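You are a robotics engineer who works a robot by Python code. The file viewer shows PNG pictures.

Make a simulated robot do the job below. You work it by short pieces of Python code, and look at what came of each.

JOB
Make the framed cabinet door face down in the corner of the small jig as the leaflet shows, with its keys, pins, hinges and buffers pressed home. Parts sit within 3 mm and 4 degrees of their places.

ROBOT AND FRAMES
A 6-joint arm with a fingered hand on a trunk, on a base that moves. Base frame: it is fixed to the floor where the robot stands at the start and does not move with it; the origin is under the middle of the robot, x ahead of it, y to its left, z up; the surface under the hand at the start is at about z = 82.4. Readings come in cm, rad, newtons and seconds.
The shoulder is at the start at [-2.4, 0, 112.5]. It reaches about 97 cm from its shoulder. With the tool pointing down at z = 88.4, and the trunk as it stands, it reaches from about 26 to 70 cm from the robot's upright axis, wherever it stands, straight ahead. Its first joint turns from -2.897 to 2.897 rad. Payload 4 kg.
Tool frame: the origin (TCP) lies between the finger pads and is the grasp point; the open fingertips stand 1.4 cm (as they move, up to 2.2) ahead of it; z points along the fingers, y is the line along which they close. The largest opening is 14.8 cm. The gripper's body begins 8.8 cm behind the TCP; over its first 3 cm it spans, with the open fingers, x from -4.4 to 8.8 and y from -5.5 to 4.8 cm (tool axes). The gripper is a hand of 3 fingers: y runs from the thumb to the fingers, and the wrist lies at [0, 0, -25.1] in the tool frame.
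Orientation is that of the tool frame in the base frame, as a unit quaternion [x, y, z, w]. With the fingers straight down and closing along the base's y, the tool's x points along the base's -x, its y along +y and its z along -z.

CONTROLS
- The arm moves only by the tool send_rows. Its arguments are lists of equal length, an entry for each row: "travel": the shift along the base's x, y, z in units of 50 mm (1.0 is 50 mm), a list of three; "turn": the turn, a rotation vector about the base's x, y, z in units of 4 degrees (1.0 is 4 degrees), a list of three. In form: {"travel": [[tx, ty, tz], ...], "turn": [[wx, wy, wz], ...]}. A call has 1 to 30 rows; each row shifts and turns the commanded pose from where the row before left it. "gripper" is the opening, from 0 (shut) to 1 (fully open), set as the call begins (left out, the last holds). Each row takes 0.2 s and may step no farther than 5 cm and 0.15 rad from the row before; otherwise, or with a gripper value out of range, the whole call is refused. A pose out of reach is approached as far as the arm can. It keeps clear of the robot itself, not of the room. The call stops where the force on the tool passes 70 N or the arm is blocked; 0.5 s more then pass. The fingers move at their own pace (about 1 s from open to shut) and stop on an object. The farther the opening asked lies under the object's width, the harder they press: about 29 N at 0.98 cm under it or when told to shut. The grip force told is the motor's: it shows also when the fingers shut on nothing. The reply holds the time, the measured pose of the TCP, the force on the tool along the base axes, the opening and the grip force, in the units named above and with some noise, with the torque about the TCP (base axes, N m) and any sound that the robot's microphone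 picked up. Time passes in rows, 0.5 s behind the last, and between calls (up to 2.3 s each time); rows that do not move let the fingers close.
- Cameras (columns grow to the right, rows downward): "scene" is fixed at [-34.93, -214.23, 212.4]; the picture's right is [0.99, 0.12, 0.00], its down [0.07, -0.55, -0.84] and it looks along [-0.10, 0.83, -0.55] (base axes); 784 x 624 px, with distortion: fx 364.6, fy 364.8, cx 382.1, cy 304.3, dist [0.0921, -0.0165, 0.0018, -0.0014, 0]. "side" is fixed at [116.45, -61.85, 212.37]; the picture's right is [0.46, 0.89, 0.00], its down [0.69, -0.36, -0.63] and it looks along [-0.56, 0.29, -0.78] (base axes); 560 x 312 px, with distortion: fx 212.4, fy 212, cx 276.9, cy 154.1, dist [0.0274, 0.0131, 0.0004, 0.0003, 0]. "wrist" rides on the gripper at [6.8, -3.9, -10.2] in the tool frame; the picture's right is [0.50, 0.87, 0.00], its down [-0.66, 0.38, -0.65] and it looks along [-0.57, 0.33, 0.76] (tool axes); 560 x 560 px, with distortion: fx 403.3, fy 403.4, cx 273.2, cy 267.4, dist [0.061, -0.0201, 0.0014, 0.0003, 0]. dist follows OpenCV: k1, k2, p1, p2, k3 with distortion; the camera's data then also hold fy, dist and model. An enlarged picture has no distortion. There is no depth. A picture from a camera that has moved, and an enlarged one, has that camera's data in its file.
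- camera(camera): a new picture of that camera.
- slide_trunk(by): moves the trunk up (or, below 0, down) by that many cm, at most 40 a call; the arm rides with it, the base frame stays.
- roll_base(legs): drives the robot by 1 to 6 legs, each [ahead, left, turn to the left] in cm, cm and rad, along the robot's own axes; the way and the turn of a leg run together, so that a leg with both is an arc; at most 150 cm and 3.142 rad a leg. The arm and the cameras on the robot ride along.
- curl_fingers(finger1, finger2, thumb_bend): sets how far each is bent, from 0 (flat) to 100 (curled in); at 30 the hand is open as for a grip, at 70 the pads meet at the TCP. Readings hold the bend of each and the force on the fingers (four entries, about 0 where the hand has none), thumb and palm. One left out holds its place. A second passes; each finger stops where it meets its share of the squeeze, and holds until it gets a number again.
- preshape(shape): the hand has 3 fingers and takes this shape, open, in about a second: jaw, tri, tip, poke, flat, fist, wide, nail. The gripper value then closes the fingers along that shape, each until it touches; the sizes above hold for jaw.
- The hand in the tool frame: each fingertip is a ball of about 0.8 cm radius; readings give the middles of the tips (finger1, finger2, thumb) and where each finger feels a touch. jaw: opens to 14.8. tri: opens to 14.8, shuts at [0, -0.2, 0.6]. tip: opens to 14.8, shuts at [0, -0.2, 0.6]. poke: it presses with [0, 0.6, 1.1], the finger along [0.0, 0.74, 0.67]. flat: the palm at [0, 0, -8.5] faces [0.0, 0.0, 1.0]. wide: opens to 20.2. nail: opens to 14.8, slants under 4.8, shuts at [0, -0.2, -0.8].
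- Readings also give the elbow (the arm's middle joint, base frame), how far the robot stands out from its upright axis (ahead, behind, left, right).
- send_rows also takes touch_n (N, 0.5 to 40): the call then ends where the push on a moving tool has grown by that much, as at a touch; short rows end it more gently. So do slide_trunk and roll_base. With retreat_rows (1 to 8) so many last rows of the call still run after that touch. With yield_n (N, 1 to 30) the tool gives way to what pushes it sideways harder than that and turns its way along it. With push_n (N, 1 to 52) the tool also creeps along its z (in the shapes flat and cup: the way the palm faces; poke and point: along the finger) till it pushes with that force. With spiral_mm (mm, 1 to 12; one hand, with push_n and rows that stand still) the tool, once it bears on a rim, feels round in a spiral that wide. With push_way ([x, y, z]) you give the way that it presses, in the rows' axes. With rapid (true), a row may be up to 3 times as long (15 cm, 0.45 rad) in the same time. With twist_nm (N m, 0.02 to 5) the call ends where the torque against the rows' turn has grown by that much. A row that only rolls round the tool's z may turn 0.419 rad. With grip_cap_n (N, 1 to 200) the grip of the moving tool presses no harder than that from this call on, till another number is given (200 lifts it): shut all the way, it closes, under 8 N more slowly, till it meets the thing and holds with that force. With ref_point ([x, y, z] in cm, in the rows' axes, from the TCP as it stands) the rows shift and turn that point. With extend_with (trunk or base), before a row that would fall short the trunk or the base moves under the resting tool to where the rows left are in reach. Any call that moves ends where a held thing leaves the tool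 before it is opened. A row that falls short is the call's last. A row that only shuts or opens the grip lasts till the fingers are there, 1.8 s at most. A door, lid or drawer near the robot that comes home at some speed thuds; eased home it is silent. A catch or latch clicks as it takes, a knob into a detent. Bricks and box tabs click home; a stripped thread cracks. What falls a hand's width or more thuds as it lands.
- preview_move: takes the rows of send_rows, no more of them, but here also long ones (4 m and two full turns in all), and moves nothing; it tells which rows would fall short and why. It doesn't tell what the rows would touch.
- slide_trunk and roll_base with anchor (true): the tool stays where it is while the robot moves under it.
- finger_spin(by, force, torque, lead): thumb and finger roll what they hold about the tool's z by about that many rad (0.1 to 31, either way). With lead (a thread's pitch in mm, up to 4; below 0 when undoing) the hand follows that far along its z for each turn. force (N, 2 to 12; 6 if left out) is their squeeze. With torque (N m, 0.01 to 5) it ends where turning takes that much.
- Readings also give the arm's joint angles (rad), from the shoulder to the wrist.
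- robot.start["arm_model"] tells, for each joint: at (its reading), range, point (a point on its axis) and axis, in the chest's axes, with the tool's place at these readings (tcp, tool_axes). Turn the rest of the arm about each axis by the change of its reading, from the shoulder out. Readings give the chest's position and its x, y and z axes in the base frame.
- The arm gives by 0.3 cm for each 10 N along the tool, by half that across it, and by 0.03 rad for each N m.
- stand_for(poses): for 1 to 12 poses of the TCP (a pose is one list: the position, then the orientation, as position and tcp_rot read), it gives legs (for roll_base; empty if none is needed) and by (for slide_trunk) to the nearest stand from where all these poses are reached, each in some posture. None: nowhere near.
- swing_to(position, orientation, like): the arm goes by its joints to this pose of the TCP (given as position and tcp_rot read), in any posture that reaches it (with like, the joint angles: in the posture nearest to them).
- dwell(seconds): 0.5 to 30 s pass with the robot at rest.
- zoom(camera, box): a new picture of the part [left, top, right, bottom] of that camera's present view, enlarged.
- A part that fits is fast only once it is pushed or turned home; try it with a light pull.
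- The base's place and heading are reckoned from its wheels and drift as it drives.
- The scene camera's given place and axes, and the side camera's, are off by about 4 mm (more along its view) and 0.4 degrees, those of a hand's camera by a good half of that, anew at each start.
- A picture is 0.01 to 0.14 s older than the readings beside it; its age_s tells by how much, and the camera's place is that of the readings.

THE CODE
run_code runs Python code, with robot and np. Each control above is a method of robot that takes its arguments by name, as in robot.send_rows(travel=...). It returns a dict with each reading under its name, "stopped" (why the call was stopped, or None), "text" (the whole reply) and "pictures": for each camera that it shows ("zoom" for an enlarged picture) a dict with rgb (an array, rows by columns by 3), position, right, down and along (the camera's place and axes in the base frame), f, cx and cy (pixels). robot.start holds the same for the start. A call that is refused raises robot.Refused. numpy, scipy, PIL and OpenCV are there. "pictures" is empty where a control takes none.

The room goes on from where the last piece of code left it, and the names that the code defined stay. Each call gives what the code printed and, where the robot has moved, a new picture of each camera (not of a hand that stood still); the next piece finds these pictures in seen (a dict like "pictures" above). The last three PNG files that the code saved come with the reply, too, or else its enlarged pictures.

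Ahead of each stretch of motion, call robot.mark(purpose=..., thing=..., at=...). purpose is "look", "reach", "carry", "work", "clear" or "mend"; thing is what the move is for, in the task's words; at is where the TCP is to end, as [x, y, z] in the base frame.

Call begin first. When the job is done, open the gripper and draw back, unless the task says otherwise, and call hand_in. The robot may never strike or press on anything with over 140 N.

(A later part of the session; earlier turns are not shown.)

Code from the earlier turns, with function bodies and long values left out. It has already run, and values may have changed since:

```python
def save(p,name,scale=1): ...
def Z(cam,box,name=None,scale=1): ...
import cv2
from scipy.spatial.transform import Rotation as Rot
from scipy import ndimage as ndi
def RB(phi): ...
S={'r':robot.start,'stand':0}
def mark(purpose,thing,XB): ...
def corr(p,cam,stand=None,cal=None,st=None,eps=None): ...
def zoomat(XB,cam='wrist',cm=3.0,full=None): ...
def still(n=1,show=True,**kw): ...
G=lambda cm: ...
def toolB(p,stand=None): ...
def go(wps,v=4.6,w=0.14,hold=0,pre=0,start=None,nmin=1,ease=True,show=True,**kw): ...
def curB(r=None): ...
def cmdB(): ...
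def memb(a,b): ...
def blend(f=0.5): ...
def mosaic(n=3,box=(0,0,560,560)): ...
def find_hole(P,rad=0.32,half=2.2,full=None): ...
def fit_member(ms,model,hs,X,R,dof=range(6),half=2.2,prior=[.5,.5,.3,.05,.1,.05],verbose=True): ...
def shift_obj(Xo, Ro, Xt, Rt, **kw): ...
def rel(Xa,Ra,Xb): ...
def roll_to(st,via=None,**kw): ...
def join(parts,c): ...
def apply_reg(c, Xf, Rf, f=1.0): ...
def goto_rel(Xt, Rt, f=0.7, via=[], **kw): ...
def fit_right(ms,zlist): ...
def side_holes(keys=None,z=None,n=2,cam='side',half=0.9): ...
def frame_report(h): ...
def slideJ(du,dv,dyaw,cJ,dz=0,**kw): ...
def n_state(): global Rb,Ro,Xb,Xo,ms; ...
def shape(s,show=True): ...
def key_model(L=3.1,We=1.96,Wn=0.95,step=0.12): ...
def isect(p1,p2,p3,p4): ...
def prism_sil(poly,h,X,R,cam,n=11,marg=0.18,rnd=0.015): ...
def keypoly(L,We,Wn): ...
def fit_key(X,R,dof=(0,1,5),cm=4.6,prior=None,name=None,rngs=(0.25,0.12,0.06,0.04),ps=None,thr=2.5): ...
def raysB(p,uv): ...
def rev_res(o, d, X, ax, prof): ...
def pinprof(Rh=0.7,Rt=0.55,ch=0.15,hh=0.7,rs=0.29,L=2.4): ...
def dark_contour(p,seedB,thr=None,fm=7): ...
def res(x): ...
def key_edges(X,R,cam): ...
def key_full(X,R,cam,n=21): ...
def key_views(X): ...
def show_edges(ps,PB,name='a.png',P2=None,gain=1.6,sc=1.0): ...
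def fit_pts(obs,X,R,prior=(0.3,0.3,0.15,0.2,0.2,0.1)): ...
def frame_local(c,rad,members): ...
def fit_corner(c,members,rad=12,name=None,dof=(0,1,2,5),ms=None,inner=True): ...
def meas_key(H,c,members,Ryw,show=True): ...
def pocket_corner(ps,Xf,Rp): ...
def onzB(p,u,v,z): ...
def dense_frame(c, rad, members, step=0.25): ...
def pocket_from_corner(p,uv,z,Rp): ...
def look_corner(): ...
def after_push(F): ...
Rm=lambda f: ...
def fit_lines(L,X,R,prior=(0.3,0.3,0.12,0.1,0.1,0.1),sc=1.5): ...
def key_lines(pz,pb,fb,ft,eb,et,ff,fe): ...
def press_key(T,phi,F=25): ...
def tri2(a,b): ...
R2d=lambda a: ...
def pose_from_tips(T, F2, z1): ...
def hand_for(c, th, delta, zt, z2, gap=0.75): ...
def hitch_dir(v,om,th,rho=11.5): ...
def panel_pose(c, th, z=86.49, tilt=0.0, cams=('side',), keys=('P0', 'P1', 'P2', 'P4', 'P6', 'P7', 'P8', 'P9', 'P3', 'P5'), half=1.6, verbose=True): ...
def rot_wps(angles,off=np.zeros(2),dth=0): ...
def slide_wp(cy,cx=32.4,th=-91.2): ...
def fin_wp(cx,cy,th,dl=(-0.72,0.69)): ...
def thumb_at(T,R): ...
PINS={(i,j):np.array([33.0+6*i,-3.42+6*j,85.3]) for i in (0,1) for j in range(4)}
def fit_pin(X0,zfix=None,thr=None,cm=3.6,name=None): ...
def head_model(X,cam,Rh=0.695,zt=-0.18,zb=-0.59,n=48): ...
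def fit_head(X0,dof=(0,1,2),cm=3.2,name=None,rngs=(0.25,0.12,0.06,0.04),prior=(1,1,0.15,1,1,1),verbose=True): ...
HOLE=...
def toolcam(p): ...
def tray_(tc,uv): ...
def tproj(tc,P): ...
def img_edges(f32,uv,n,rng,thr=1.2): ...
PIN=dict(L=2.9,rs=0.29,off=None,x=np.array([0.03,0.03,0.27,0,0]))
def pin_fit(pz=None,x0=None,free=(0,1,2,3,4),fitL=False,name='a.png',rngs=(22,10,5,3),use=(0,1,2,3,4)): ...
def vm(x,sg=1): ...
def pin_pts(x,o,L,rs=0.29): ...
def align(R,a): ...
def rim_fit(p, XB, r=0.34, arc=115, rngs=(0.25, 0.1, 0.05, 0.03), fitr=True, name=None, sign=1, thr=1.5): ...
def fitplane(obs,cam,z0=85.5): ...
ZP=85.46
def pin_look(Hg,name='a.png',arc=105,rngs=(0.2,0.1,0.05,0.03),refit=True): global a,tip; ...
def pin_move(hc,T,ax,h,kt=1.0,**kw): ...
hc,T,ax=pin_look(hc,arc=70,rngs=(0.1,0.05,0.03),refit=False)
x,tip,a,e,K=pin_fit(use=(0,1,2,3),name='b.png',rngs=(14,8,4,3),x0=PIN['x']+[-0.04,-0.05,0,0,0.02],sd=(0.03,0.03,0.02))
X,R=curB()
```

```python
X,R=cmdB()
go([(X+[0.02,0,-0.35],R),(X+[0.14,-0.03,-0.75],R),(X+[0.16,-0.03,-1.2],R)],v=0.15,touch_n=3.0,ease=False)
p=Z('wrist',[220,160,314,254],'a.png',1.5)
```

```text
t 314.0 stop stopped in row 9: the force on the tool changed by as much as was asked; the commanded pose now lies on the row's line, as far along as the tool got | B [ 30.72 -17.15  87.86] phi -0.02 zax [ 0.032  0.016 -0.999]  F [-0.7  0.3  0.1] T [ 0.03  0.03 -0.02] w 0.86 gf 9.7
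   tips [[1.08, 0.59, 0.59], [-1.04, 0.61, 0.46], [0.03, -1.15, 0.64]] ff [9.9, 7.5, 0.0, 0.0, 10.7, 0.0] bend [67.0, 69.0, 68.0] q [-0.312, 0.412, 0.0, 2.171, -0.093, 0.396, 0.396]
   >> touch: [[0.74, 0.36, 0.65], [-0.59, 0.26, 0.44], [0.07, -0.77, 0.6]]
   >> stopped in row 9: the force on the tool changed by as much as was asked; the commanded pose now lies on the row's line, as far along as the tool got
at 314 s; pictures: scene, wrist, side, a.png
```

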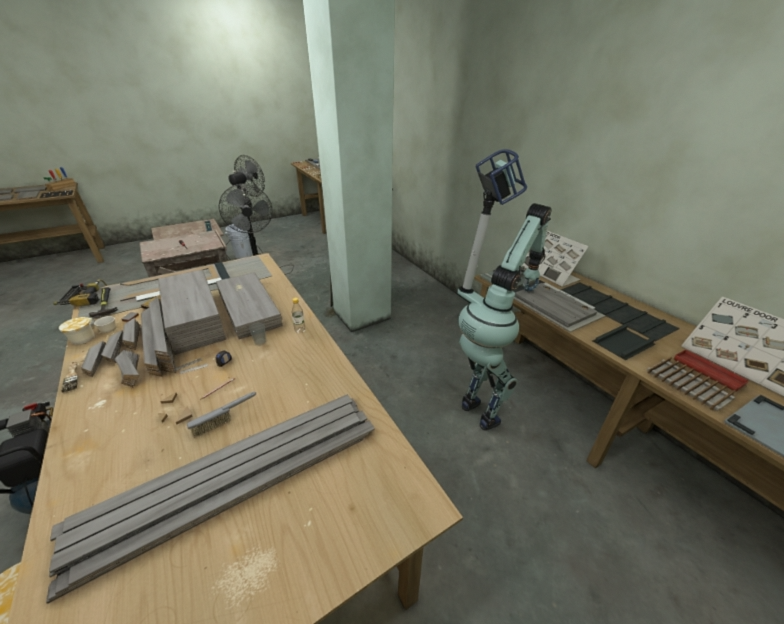

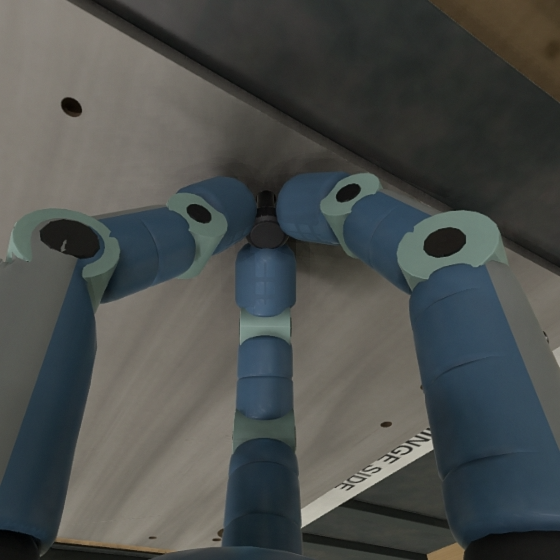

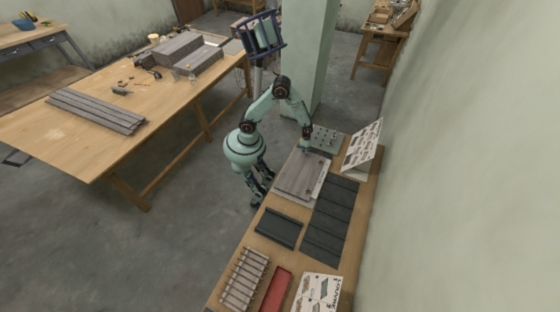

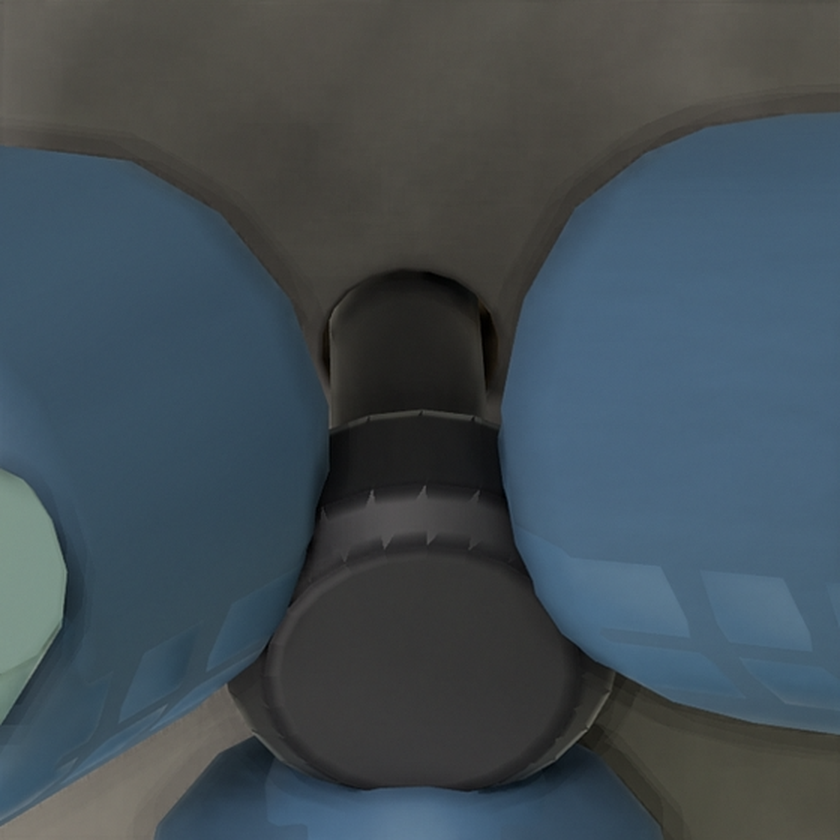

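```python
X,R=cmdB(); print(X)
go([(X+[0,0,-0.85],R)],v=0.2,touch_n=5.0,ease=False)
p=Z('wrist',[220,160,314,254],'a.png',1.5)
```

```text
[ 30.56038407 -17.1878075   87.89097918]
t 315.2 stop stopped in row 4: the force on the tool changed by as much as was asked; the commanded pose now lies on the row's line, as far along as the tool got | B [ 30.65 -17.17  87.77] phi 0.11 zax [ 0.034  0.017 -0.999]  F [-0.7 -0.4  0.7] T [-0.    0.06  0.03] w 0.86 gf 9.8
   tips [[1.08, 0.59, 0.59], [-1.04, 0.61, 0.46], [0.03, -1.15, 0.64]] ff [10.2, 7.1, 0.0, 0.1, 11.1, 0.0] bend [67.0, 68.0, 68.0] q [-0.314, 0.415, 0.0, 2.171, -0.094, 0.394, 0.4]
   >> touch: [[0.65, 0.29, 0.65], [-0.58, 0.28, 0.43], [0.16, -0.73, 0.58]]
   >> stopped in row 4: the force on the tool changed by as much as was asked; the commanded pose now lies on the row's line, as far along as the tool got
at 315 s; pictures: scene, wrist, side, a.png
```

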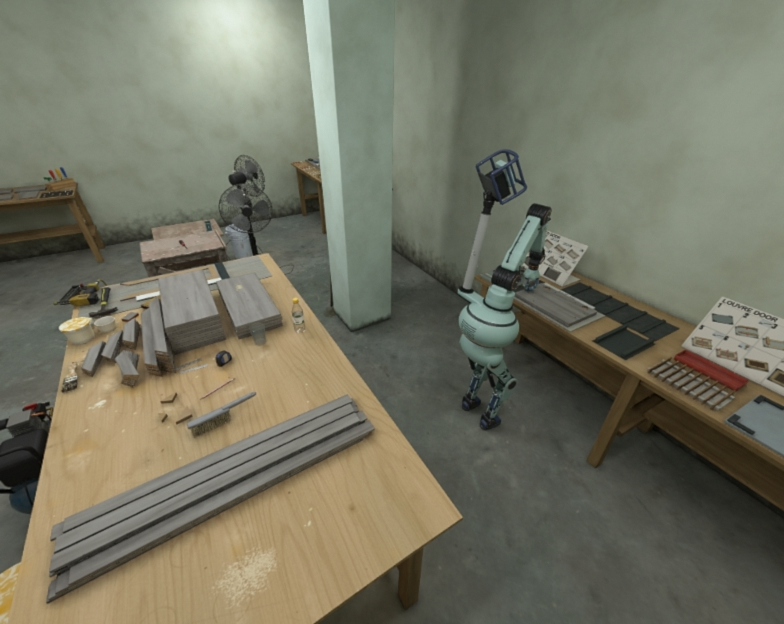

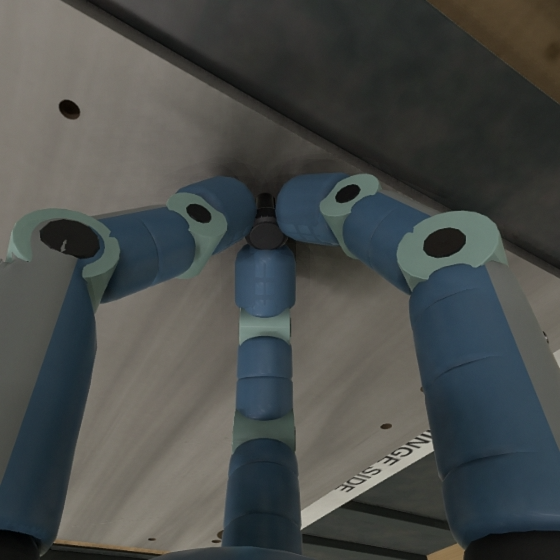

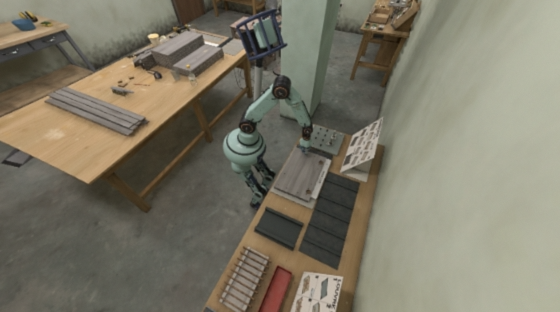

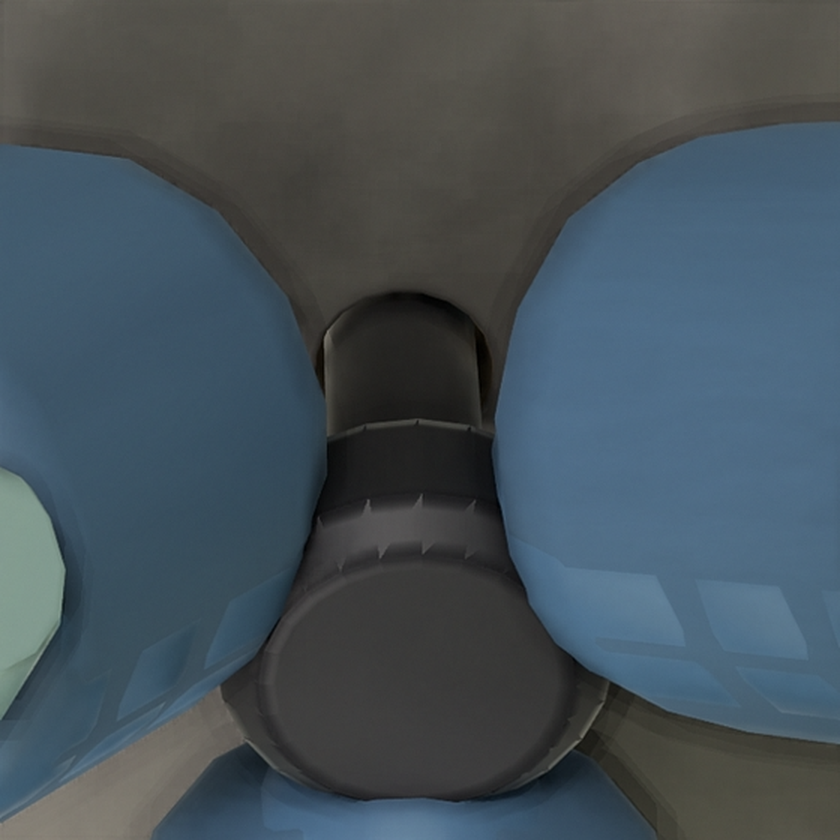

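```python
X,R=cmdB(); Xm,Rm=curB(); print(X,Xm)
Xh=X+R@np.array([0.02,0.02,0.3])
mark('work','pin',np.r_[Xh[:2],87.45])
go([(np.r_[Xh[:2],X[2]+1.55],0)],v=0.8,pre=1,gripper=G(1.6))
p=Z('wrist',[200,130,340,270],'a.png',1.5)
Xh2,info=fit_head(np.r_[Xm[:2],87.5],name='b.png')
```

```text
[ 30.65664711 -17.2170953   87.75759026] [ 30.65449539 -17.16591203  87.76518053]
t 316.9 stop None | B [ 30.64 -17.21  89.38] phi 0.10 zax [-0.003  0.    -1.   ]  err [-0.05 -0.01  0.07] [0.3 2.7 1.7] F [-0.1 -0.7  1.1] T [-0.    0.01  0.01] w 1.51 gf 0.1
   tips [[1.43, 0.79, 0.6], [-1.36, 0.7, 0.62], [0.03, -1.55, 0.53]] ff [0.0, 0.0, 0.0, 0.0, 0.0, 0.1] bend [66.0, 66.0, 65.0] q [-0.318, 0.394, 0.0, 2.133, -0.086, 0.492, 0.394]
fit n 25 inl 25 med 0.002 X [ 30.571 -17.242  87.65 ] yaw 0.00 normal [0. 0. 1.]
at 317 s; pictures: scene, wrist, side, a.png, b.png
```

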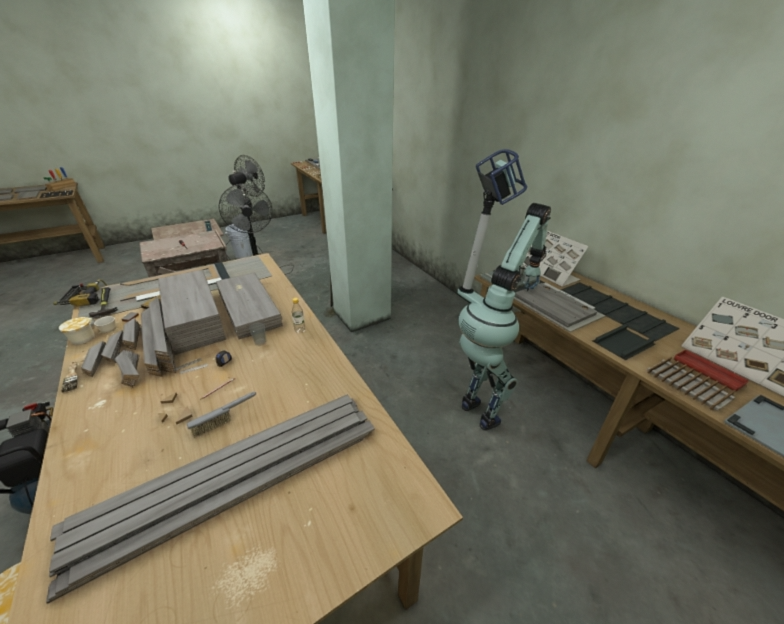

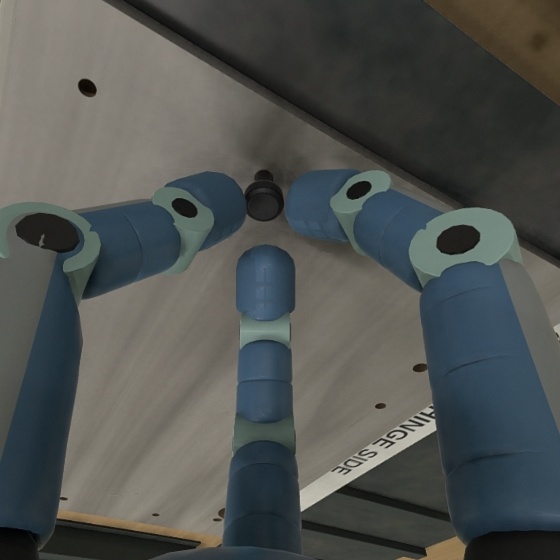

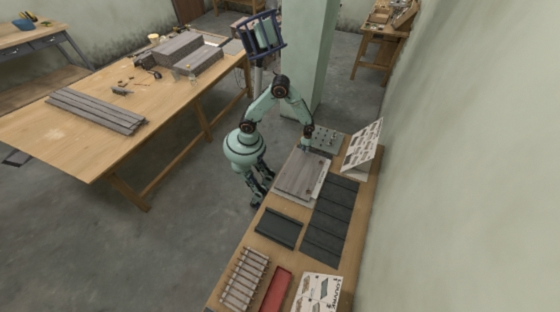

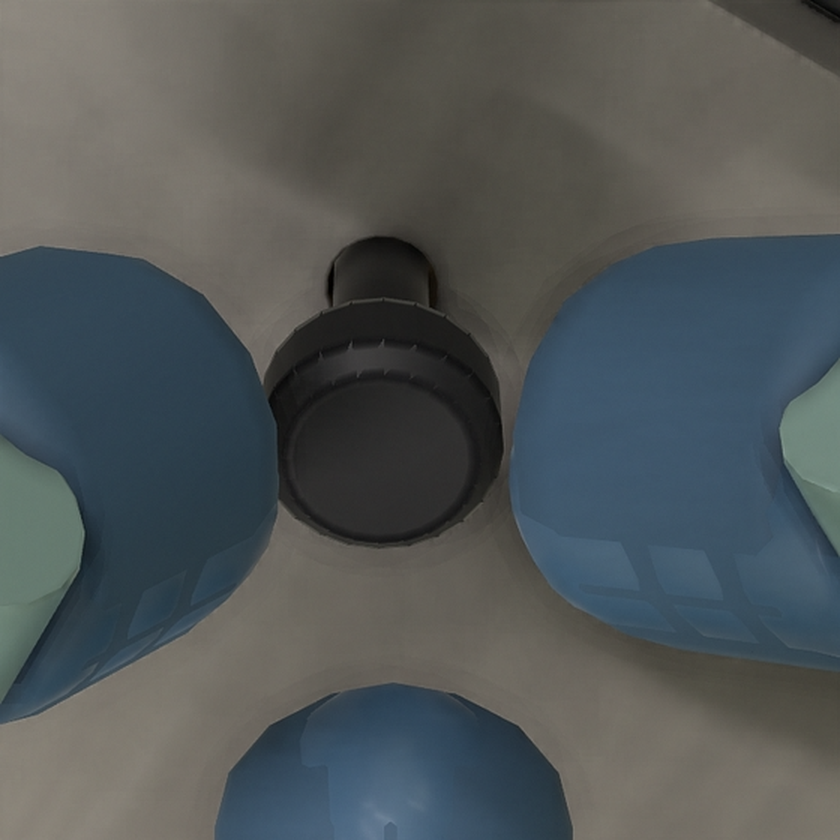

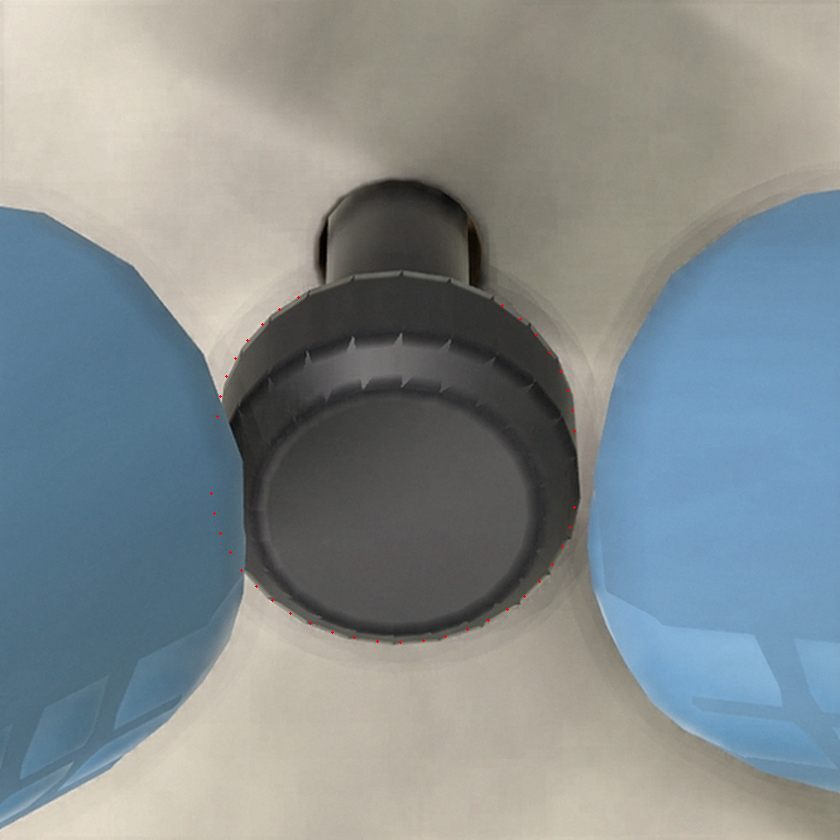

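```python
X,R=cmdB()
go([(X+[-0.06,-0.03,0],R)],nmin=1,hold=1,gripper=0,grip_cap_n=12)
r=still(10,push_n=25,push_way=[0,0,-1])
p=Z('wrist',[200,130,340,270],'a.png',1.5)
```

```text
t 318.1 stop None | B [ 30.68 -17.38  89.17] phi 0.08 zax [-0.002 -0.001 -1.   ]  err [ 0.05 -0.16 -0.13] [-0.6  2.4  1.5] F [0.7 0.3 0.2] T [-0.    0.03  0.  ] w 0.0 gf 11.8
   tips [[0.56, 0.24, 0.54], [-0.59, 0.28, 0.56], [0.03, -0.58, 0.67]] ff [0.0, 0.1, 0.0, 0.0, 0.0, 0.0] bend [70.0, 70.0, 70.0] q [-0.316, 0.394, 0.0, 2.136, -0.087, 0.489, 0.391]
t 320.6 stop None | B [ 30.65 -17.23  87.41] phi 0.04 zax [ 0.002  0.004 -1.   ]  F [ 0.6  1.6 21.3] T [0.07 0.02 0.03] w 0.0 gf 5.4
   tips [[0.51, 0.19, 0.51], [-0.61, 0.26, 0.53], [0.04, -0.67, 0.67]] ff [30.9, 0.0, 0.0, 0.0, 0.0, 0.0] bend [71.0, 71.0, 70.0] q [-0.312, 0.438, 0.0, 2.138, -0.089, 0.438, 0.391]
   >> mean force: [-0.74, 0.95, 13.84]
   >> touch: [[0.24, 0.04, 1.11], -, -]
   >> heard: snap
at 321 s; pictures: scene, wrist, side, a.png
```

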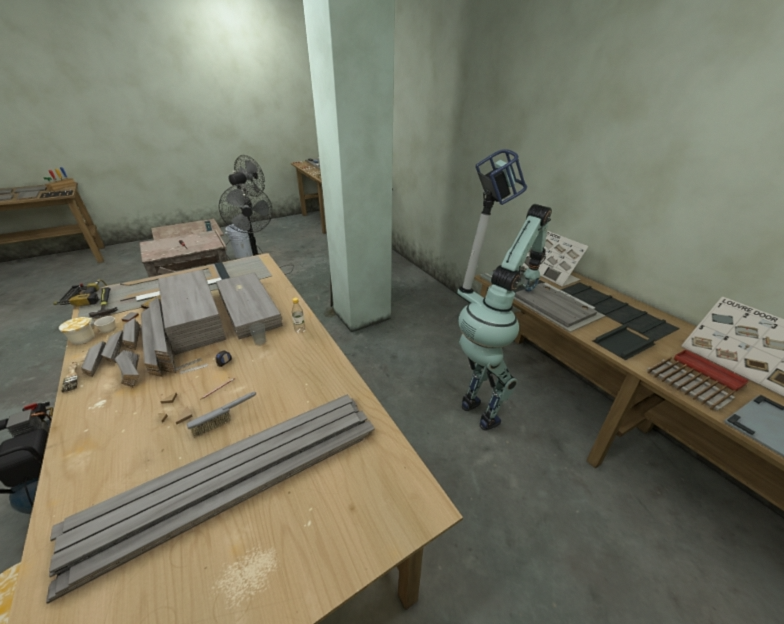

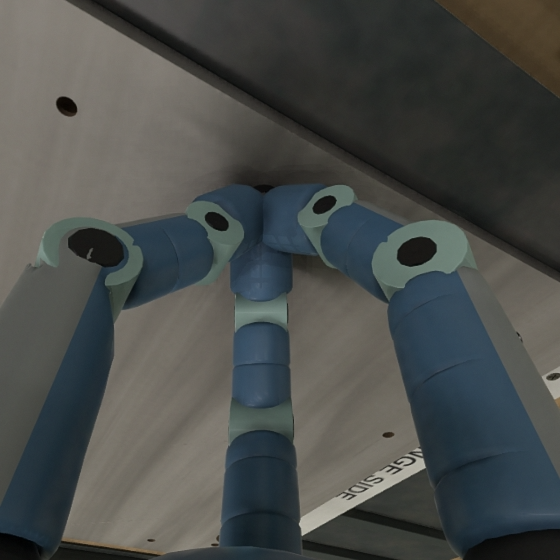

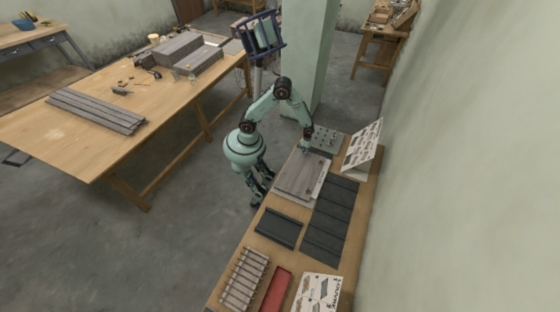

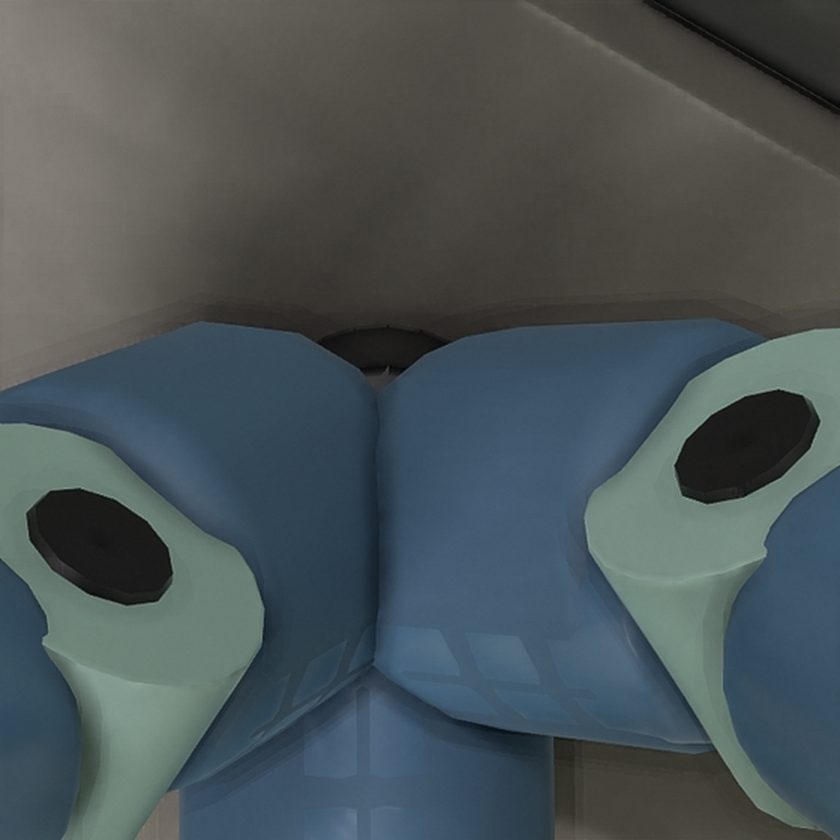

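```python
DONE={'Lb':(0,0)}
def to_pin(ij,phi=0,F=21,zc=89.6):
    if F: after_push(F)
    X,R=cmdB(); P=np.array(PINS[ij],float); Xt=np.r_[P[:2],87.7]
    mark('reach','pin',P+[0,0,0.25]); d=Xt-X; d[2]=0; L=np.linalg.norm(d); d/=L
    go([(np.r_[X[:2],88.7],None)],v=1.5,show=False,ease=False) if False else None
    go([(np.r_[X[:2],88.6],None),(np.r_[(X+2*d)[:2],zc],None),(np.r_[(Xt-2.5*d)[:2],zc],phi),(Xt,phi)],v=[1.6,3.5,4.6,2.5],gripper=G(2.8))
    blend(0.8)
    Xh,info=fit_head(P,name='a.png',rngs=(0.45,0.25,0.12,0.06,0.04)); return Xh,info
print(PINS)
Xh,info=to_pin((1,0))
p=zoomat(np.r_[HOLE['Lb'][:2],86],cam='side',cm=5); save(p,'b.png',1.5)
```

```text
{(0, 0): array([33.  , -3.42, 85.3 ]), (0, 1): array([33.  ,  2.58, 85.3 ]), (0, 2): array([33.  ,  8.58, 85.3 ]), (0, 3): array([33.  , 14.58, 85.3 ]), (1, 0): array([39.  , -3.42, 85.3 ]), (1, 1): array([39.  ,  2.58, 85.3 ]), (1, 2): array([39.  ,  8.58, 85.3 ]), (1, 3): array([39.  , 14.58, 85.3 ])}
t 322.7 stop None | B [38.69 -3.54 87.79] phi 0.17 zax [-0.004 -0.001 -1.   ]  err [-0.31 -0.12  0.09] [-0.6  3.5  2.9] F [0.8 0.5 0.1] T [0.01 0.01 0.03] w 2.8 gf 0.1
   tips [[1.84, 1.09, 0.68], [-1.89, 1.11, 0.57], [0.02, -2.26, 0.56]] ff [0.0, 0.0, 0.1, 0.0, 0.0, 0.0] bend [62.0, 63.0, 62.0] q [-0.511, 0.661, 0.0, 1.655, -0.098, 0.717, 0.583]
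fit n 32 inl 32 med 0.001 X [39.097 -3.411 85.36 ] yaw 0.00 normal [0. 0. 1.]
at 323 s; pictures: scene, wrist, side, a.png, b.png
```

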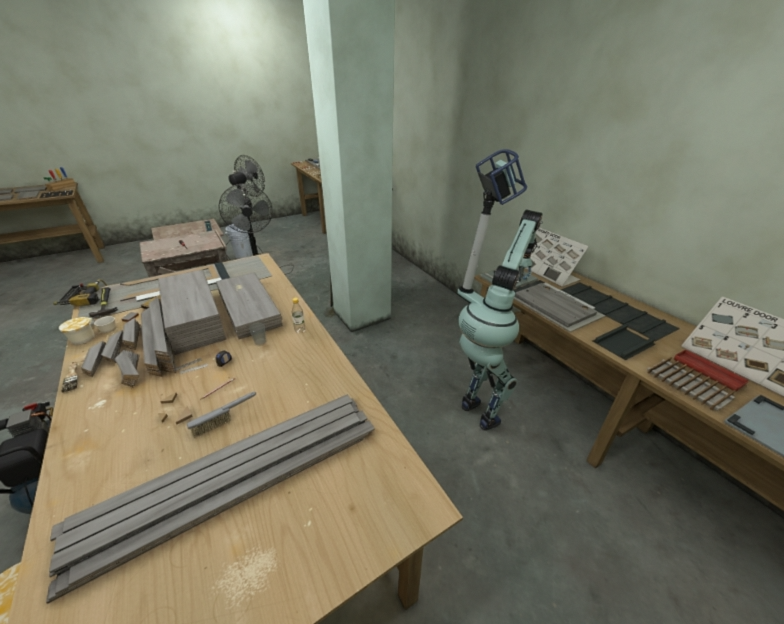

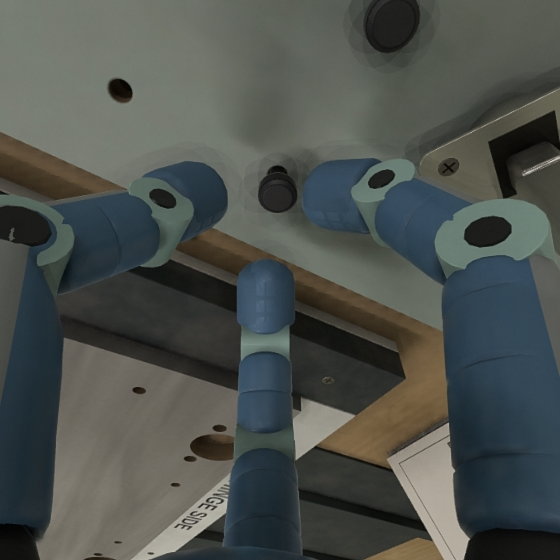

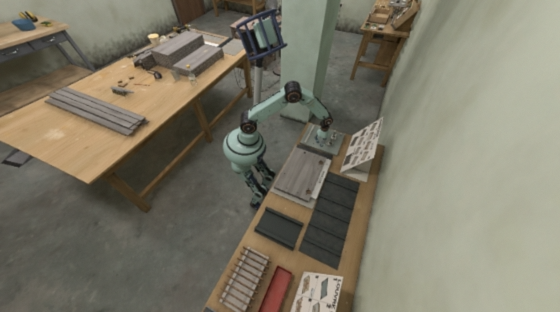

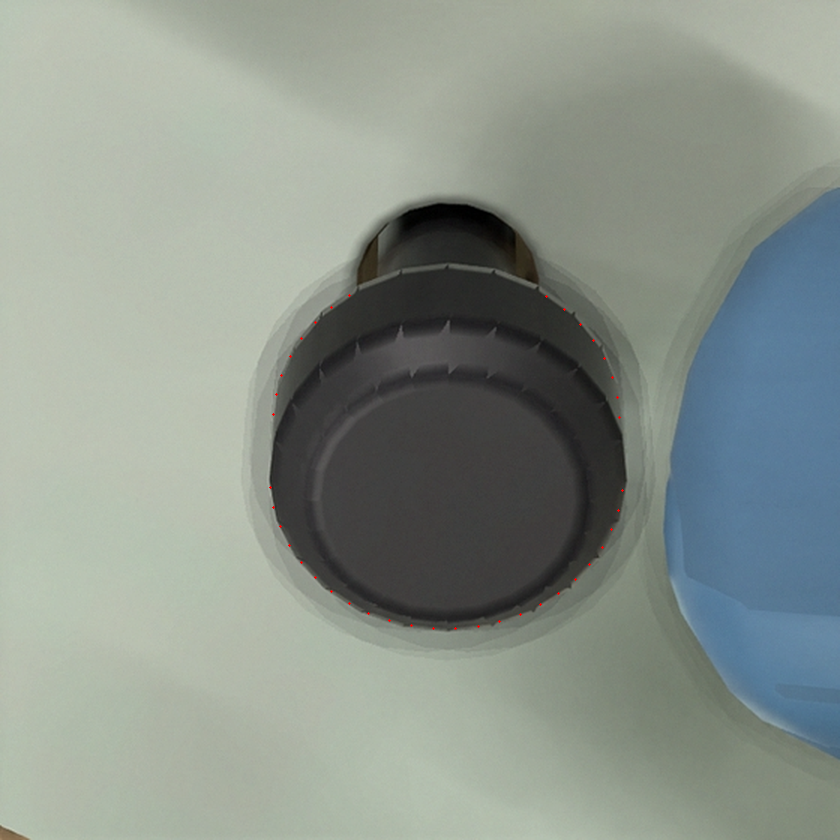

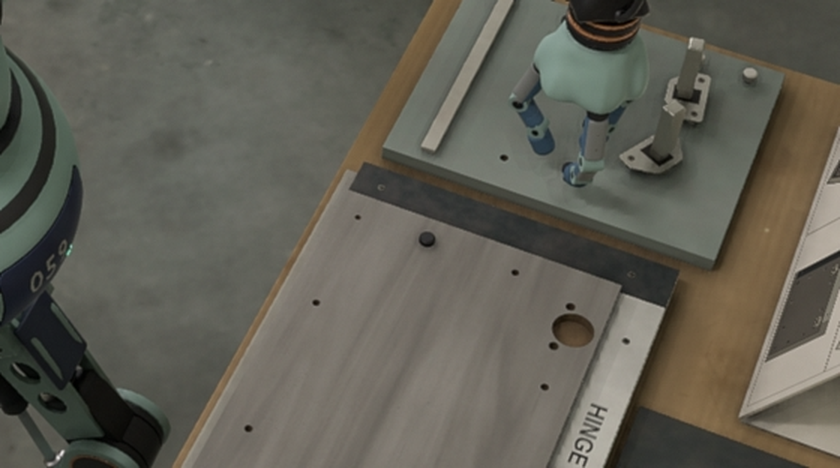

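```python
HV=[mosaic(3)]
def grip_pin(Xh,phi=0):
    R=RB(phi); Xt=Xh+[0,0,0.2]-R@np.array([-0.02,0.08,0])
    goto_rel(Xt,phi,f=1.0,via=[Xt+[0,0,1.0]],v=[1.2,0.8],gripper=G(2.0),show=False)
    X,R=curB(); print('at',X.round(2),'head in tool',(R.T@(Xh-X)).round(2))
    r=still(3,gripper=0,grip_cap_n=10)
    return r
WOFF=np.array([0.05,-0.25,0])
def carry_pin(name,phi=0,zc=89.9,via=None):
    global tip,a
    X,R=cmdB(); H=HOLE[name]+WOFF; Xt=np.r_[H[:2],ZP+3.04+1.1]-RB(phi)@np.array([-0.03,0.1,0])
    mark('carry','pin',Xt-[0,0,1.9]); d=Xt-X; d[2]=0; d/=np.linalg.norm(d)
    wp=[(X+[0,0,1.6],R),(np.r_[(X+0.8*d)[:2],zc-0.8],R),(np.r_[(X+3*d)[:2],zc],R)]+[(np.r_[v,zc],phi) for v in (via or [])]+[(np.r_[(Xt-2*d)[:2],zc],phi),(Xt,phi)]
    go(wp,v=[0.9,1.8,3.0]+[4.4]*(len(wp)-4)+[1.5])
    blend(0.5)
    x0=np.r_[np.mean(S['r']['fingertips'],0)[:2]+[-0.05,0.125],0.25,0,0]
    x,tip,a,e,K=pin_fit(x0=x0,use=(0,1,2,3),name='b.png',rngs=(30,16,8,4,3)); PIN['x']=x[:5].copy()
def hole_guess():
    p=Z('wrist',[220,125,314,219]); f=cv2.GaussianBlur(p['rgb'].astype(np.float32),(0,0),1.5); m=(f[...,2]<0.68*f[...,0])&(f[...,0]<90)
    m=ndi.binary_opening(m,iterations=3); lab,n=ndi.label(m)
    if n==0: return None
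    k=np.bincount(lab.ravel())[1:].argmax()+1; ys,xs=np.where(lab==k); print('brown px',len(ys),xs.min(),xs.max(),ys.min(),ys.max())
    return onzB(corr(p,'wrist'),(xs.min()+xs.max())/2,ys.min()+46,ZP)
r=grip_pin(Xh)
if min(r['finger forces'][i] for i in (0,1,4))>2.5:
    carry_pin('La'); hg=hole_guess(); print(hg); hc,T,ax=pin_look(hg,refit=False)
```

```text
at [39.25 -3.03 85.38] head in tool [-0.38 -0.15  0.02]
t 325.2 stop None | B [39.21 -3.05 85.38] phi -0.30 zax [-0.005 -0.    -1.   ]  err [ 0.11  0.33 -0.17] [-0.4  5.1 -4.9] F [-2.4  0.4  0.7] T [0.   0.02 0.  ] w 0.9 gf 6.5
   tips [[0.98, 0.62, 0.46], [-1.21, 0.65, 0.58], [0.01, -1.3, 0.59]] ff [5.3, 7.0, 0.0, 0.1, 8.2, 0.1] bend [68.0, 67.0, 68.0] q [-0.51, 0.716, 0.0, 1.627, -0.099, 0.689, 0.593]
   >> mean force: [-0.35, -0.32, 0.12]
   >> touch: [[0.5, 0.38, 0.48], [-0.66, 0.39, 0.6], [-0.18, -0.66, 0.73]]
t 327.4 stop None | B [ 38.56 -17.06  89.78] phi -0.37 zax [-0.002  0.002 -1.   ]  err [-0.03  0.01  0.18] [ 1.9  2.3 -6.5] F [-0.1  0.2 -0.8] T [-0.03 -0.01  0.04] w 0.91 gf 7.1
   tips [[0.98, 0.62, 0.46], [-1.21, 0.65, 0.58], [0.0, -1.26, 0.55]] ff [5.8, 7.2, 0.0, 0.0, 7.5, 0.1] bend [69.0, 67.0, 68.0] q [-0.269, 0.511, 0.0, 1.862, -0.056, 0.642, 0.321]
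   >> touch: [[0.53, 0.34, 0.47], [-0.68, 0.37, 0.64], [-0.08, -0.65, 0.6]]
head [-0.278  0.105  0.15 ] tilt deg [ 0.3 -2.5] L 2.800 rs 0.297 tip [-0.264 -0.016  2.947] res [0.18, 0.29, 0.16, 0.51, None]
brown px 7731 217 320 246 340
[ 38.58057356 -17.20016082  85.46      ]
rim [ 38.584 -17.206   0.344] n 47 inl 47
hole-tip [ 0.048  0.116 -1.37 ] axis [-0.045  0.007 -0.999]
at 327 s; pictures: scene, wrist, side, b.png, a.png
```

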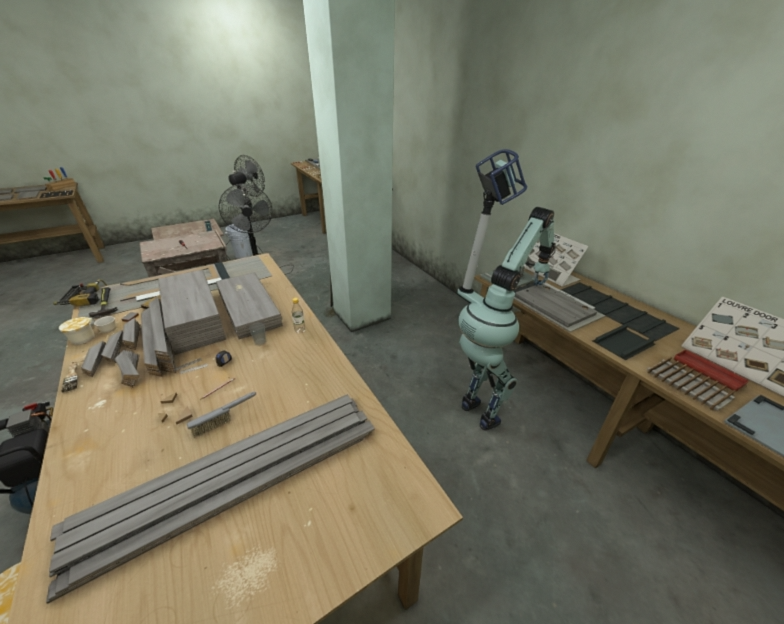

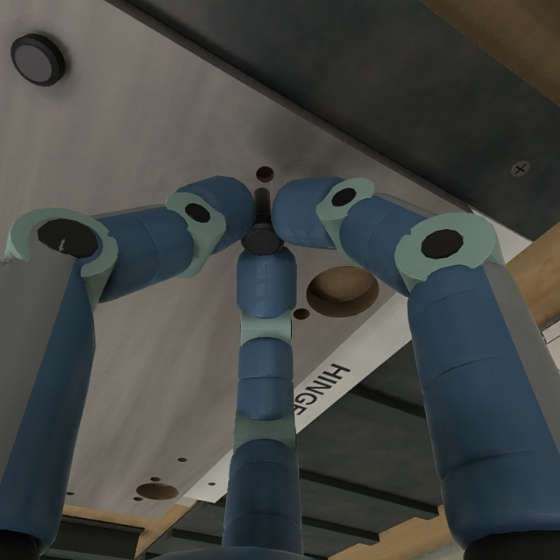

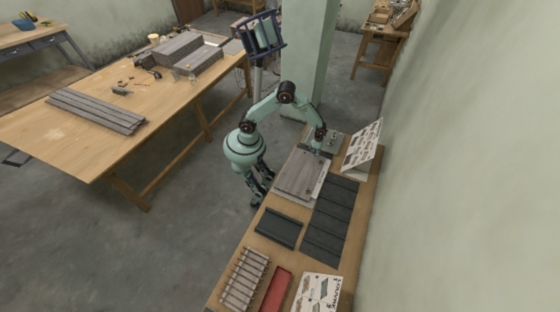

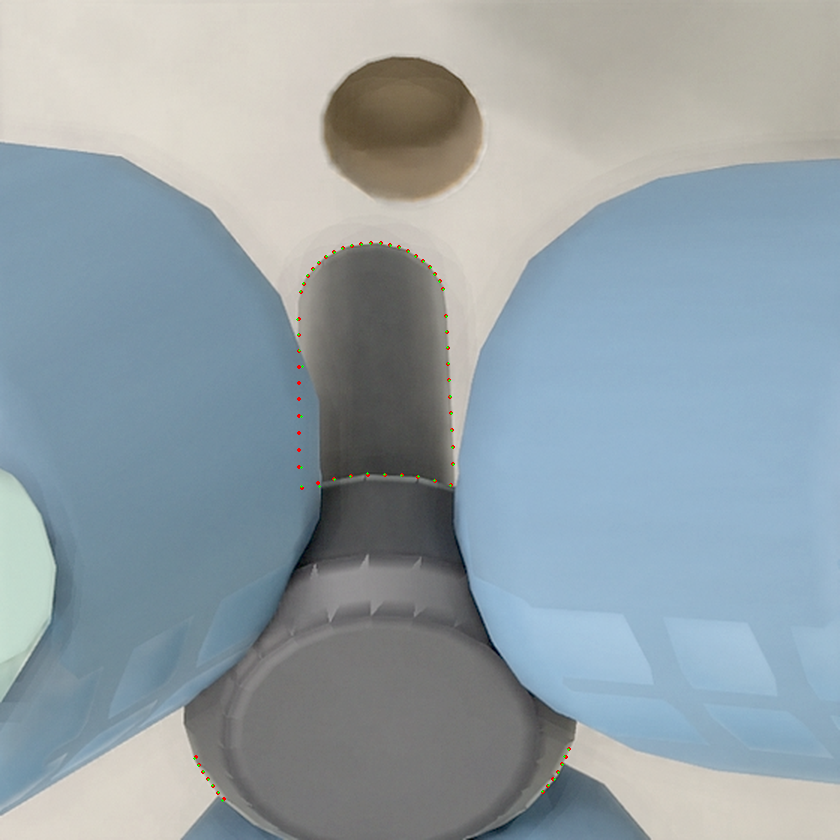

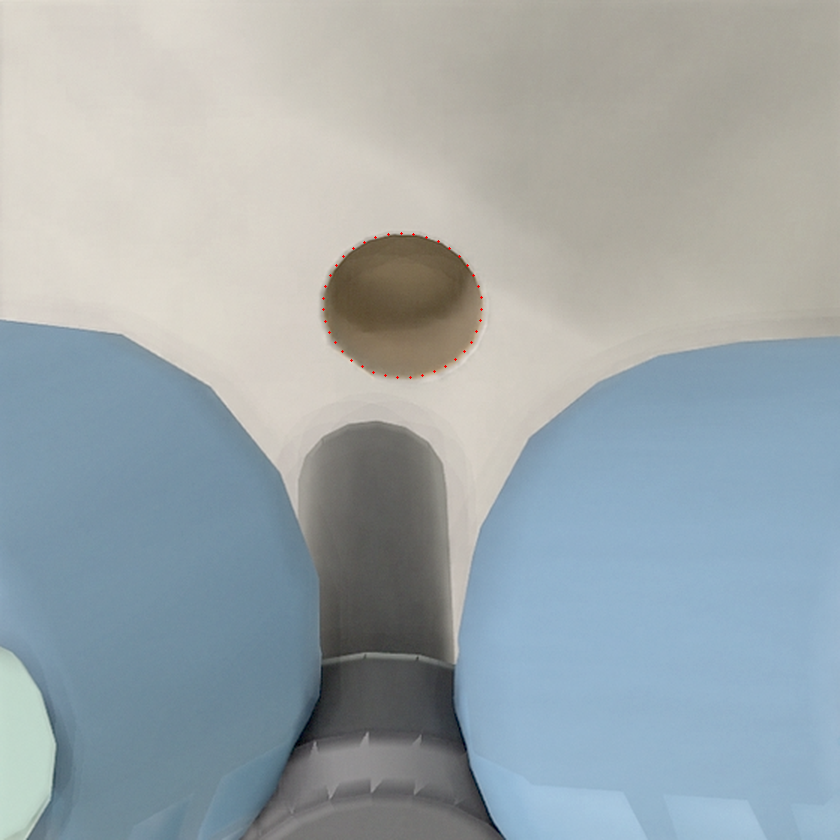

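```python
def pin_pts(x,o,L,rs=0.29):
    X=x[:3]; a=np.r_[x[3],x[4],1.0]; a/=np.linalg.norm(a); e1=o-X; e1-=a*(e1@a); dist=np.linalg.norm(e1); e1/=dist; e2=np.cross(a,e1)
    P=[];T=[];K=[]
    def ring(s,r,ts,k):
        for t in np.radians(ts):
            P.append(X+s*a+r*(np.cos(t)*e1+np.sin(t)*e2)); T.append(-np.sin(t)*e1+np.cos(t)*e2); K.append(k)
    ring(L,rs,np.linspace(-75,75,21),0)
    for sg in (-1,1):
        t=np.arccos(rs/dist)*sg
        for s in np.linspace(1.65,L-0.1,10): P.append(X+s*a+rs*(np.cos(t)*e1+np.sin(t)*e2)); T.append(a*sg); K.append(1)
    ring(0.605,0.692,np.r_[np.linspace(-18,18,10)],2)
    ring(0.15,0.692,np.r_[np.linspace(100,126,12),-np.linspace(100,126,12)],3)
    return np.array(P),np.array(T),np.array(K)
PBOX=[220,168,314,262]
def pin_fit2(x0,sd=(0.1,0.1,0.05),**kw):
    pz=robot.zoom(camera='wrist',box=PBOX)['pictures']['zoom']
    return pin_fit(pz,x0=x0,sd=sd,use=(0,1,2,3),**kw)
for z,sdz in ((0.02,0.003),(0.15,0.003),(0.02,0.5)):
    x,tip,a,e,K=pin_fit2(np.r_[-0.278+(0.15-z)*0.67,0.105-(0.15-z)*0.35,z,0,-0.04],sd=(0.5,0.5,sdz),rngs=(8,4,3),name='a.png'); print(e[K==3].round(1))
```

```text
head [-0.259  0.09   0.114] tilt deg [ 0.3 -2.3] L 2.800 rs 0.297 tip [-0.247 -0.024  2.912] res [0.16, 0.29, 0.25, 0.33, None]
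[-1.  -0.1  0.4  0.6  1.8 -0.3 -0.6 -0.6  0.1  0.5  0.7  0.6  0.  -0.
 -0.1 -0.2 -0.  -0.   0.3 -0.1  0.4 -0.4 -0.   0.3]
head [-0.278  0.104  0.149] tilt deg [ 0.3 -2.4] L 2.800 rs 0.297 tip [-0.265 -0.015  2.947] res [0.17, 0.27, 0.24, 0.46, None]
[-0.5 -0.7  0.1  0.5  0.6 -0.3 -0.5 -0.9 -0.5  0.   0.3  0.3 -0.3 -0.4
 -0.7 -1.  -0.3  0.4  0.3  0.6  0.4  1.5 -0.7 -0.4]
head [-0.271  0.101  0.138] tilt deg [ 0.3 -2.4] L 2.800 rs 0.297 tip [-0.259 -0.018  2.936] res [0.15, 0.32, 0.28, 0.47, None]
[-0.4 -0.4  0.4  0.7  0.8 -0.1 -0.3 -0.7 -0.3  0.3  0.5  0.6 -0.1 -0.3
 -0.5 -0.9 -0.   0.6  0.5  0.8  0.6  1.6 -0.5 -0.2]
at 327 s; pictures: a.png
```

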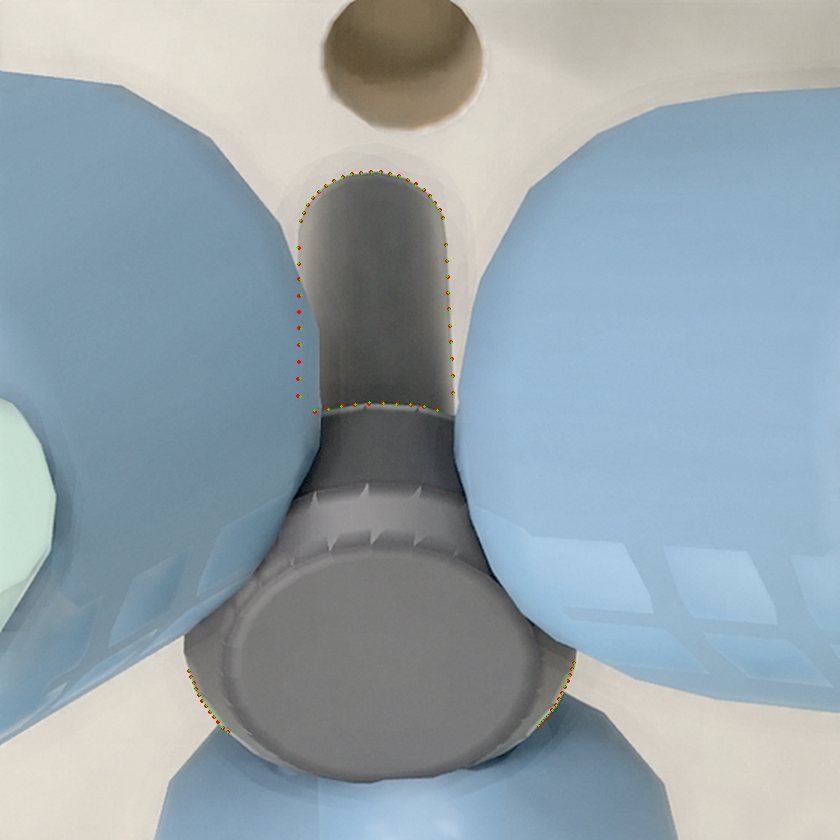

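```python
def pin_look(Hg,name='a.png',arc=105,rngs=(0.2,0.1,0.05,0.03),refit=True):
    global tip,a
    if refit:
        x,tip,a,e,K=pin_fit2(PIN['x'],sd=(0.1,0.1,0.02),name=None,rngs=(12,6,4,3)); PIN['x']=x[:5].copy()
    p=Z('wrist',[220,140,314,234]); X,R=toolB(p); T=X+R@tip
    r=rim_fit(p,np.r_[Hg[:2],ZP],r=0.344,fitr=False,name=name,arc=arc,rngs=rngs)
    if r is None: return None
    print('hole-tip',(r[0]-T).round(3),'axis',(R@a).round(3)); return r[0],T,R@a
PIN['x']=np.r_[-0.259,0.09,0.114,0.005,-0.04]
hc,T,ax=pin_look(hc,name=None)
pin_move(hc,T,ax,0.45,v=0.5,hold=1)
hc,T,ax=pin_look(hole_guess(),arc=75,rngs=(0.15,0.06,0.03))
```

```text
head [-0.268  0.099  0.134] tilt deg [ 0.2 -2.4] L 2.800 rs 0.297 tip [-0.257 -0.02   2.931] res [0.16, 0.32, 0.32, 0.45, None]
rim [ 38.584 -17.206   0.344] n 47 inl 47
hole-tip [ 0.052  0.109 -1.387] axis [-0.045  0.006 -0.999]
t 328.3 stop None | B [ 38.63 -16.93  88.77] phi -0.39 zax [ 0.043 -0.004 -0.999]  err [0.11 0.01 0.03] [ 1.5  0.7 -3.6] F [ 0.2 -0.4 -0.4] T [ 0.   -0.03  0.02] w 0.91 gf 7.2
   tips [[0.98, 0.62, 0.46], [-1.21, 0.65, 0.58], [0.0, -1.26, 0.55]] ff [5.7, 7.2, 0.0, 0.1, 7.5, 0.0] bend [69.0, 67.0, 68.0] q [-0.279, 0.515, 0.0, 1.901, -0.103, 0.559, 0.372]
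   >> touch: [[0.57, 0.27, 0.52], [-0.7, 0.4, 0.59], [-0.06, -0.74, 0.6]]
brown px 5295 176 286 323 405
head [-0.273  0.098  0.138] tilt deg [ 0.3 -2.3] L 2.800 rs 0.297 tip [-0.257 -0.014  2.936] res [0.24, 0.63, 0.24, 0.5, None]
rim [ 38.62  -17.195   0.344] n 47 inl 45
hole-tip [-0.125 -0.    -0.38 ] axis [ 0.003  0.002 -1.   ]
at 328 s; pictures: scene, wrist, side, a.png
```

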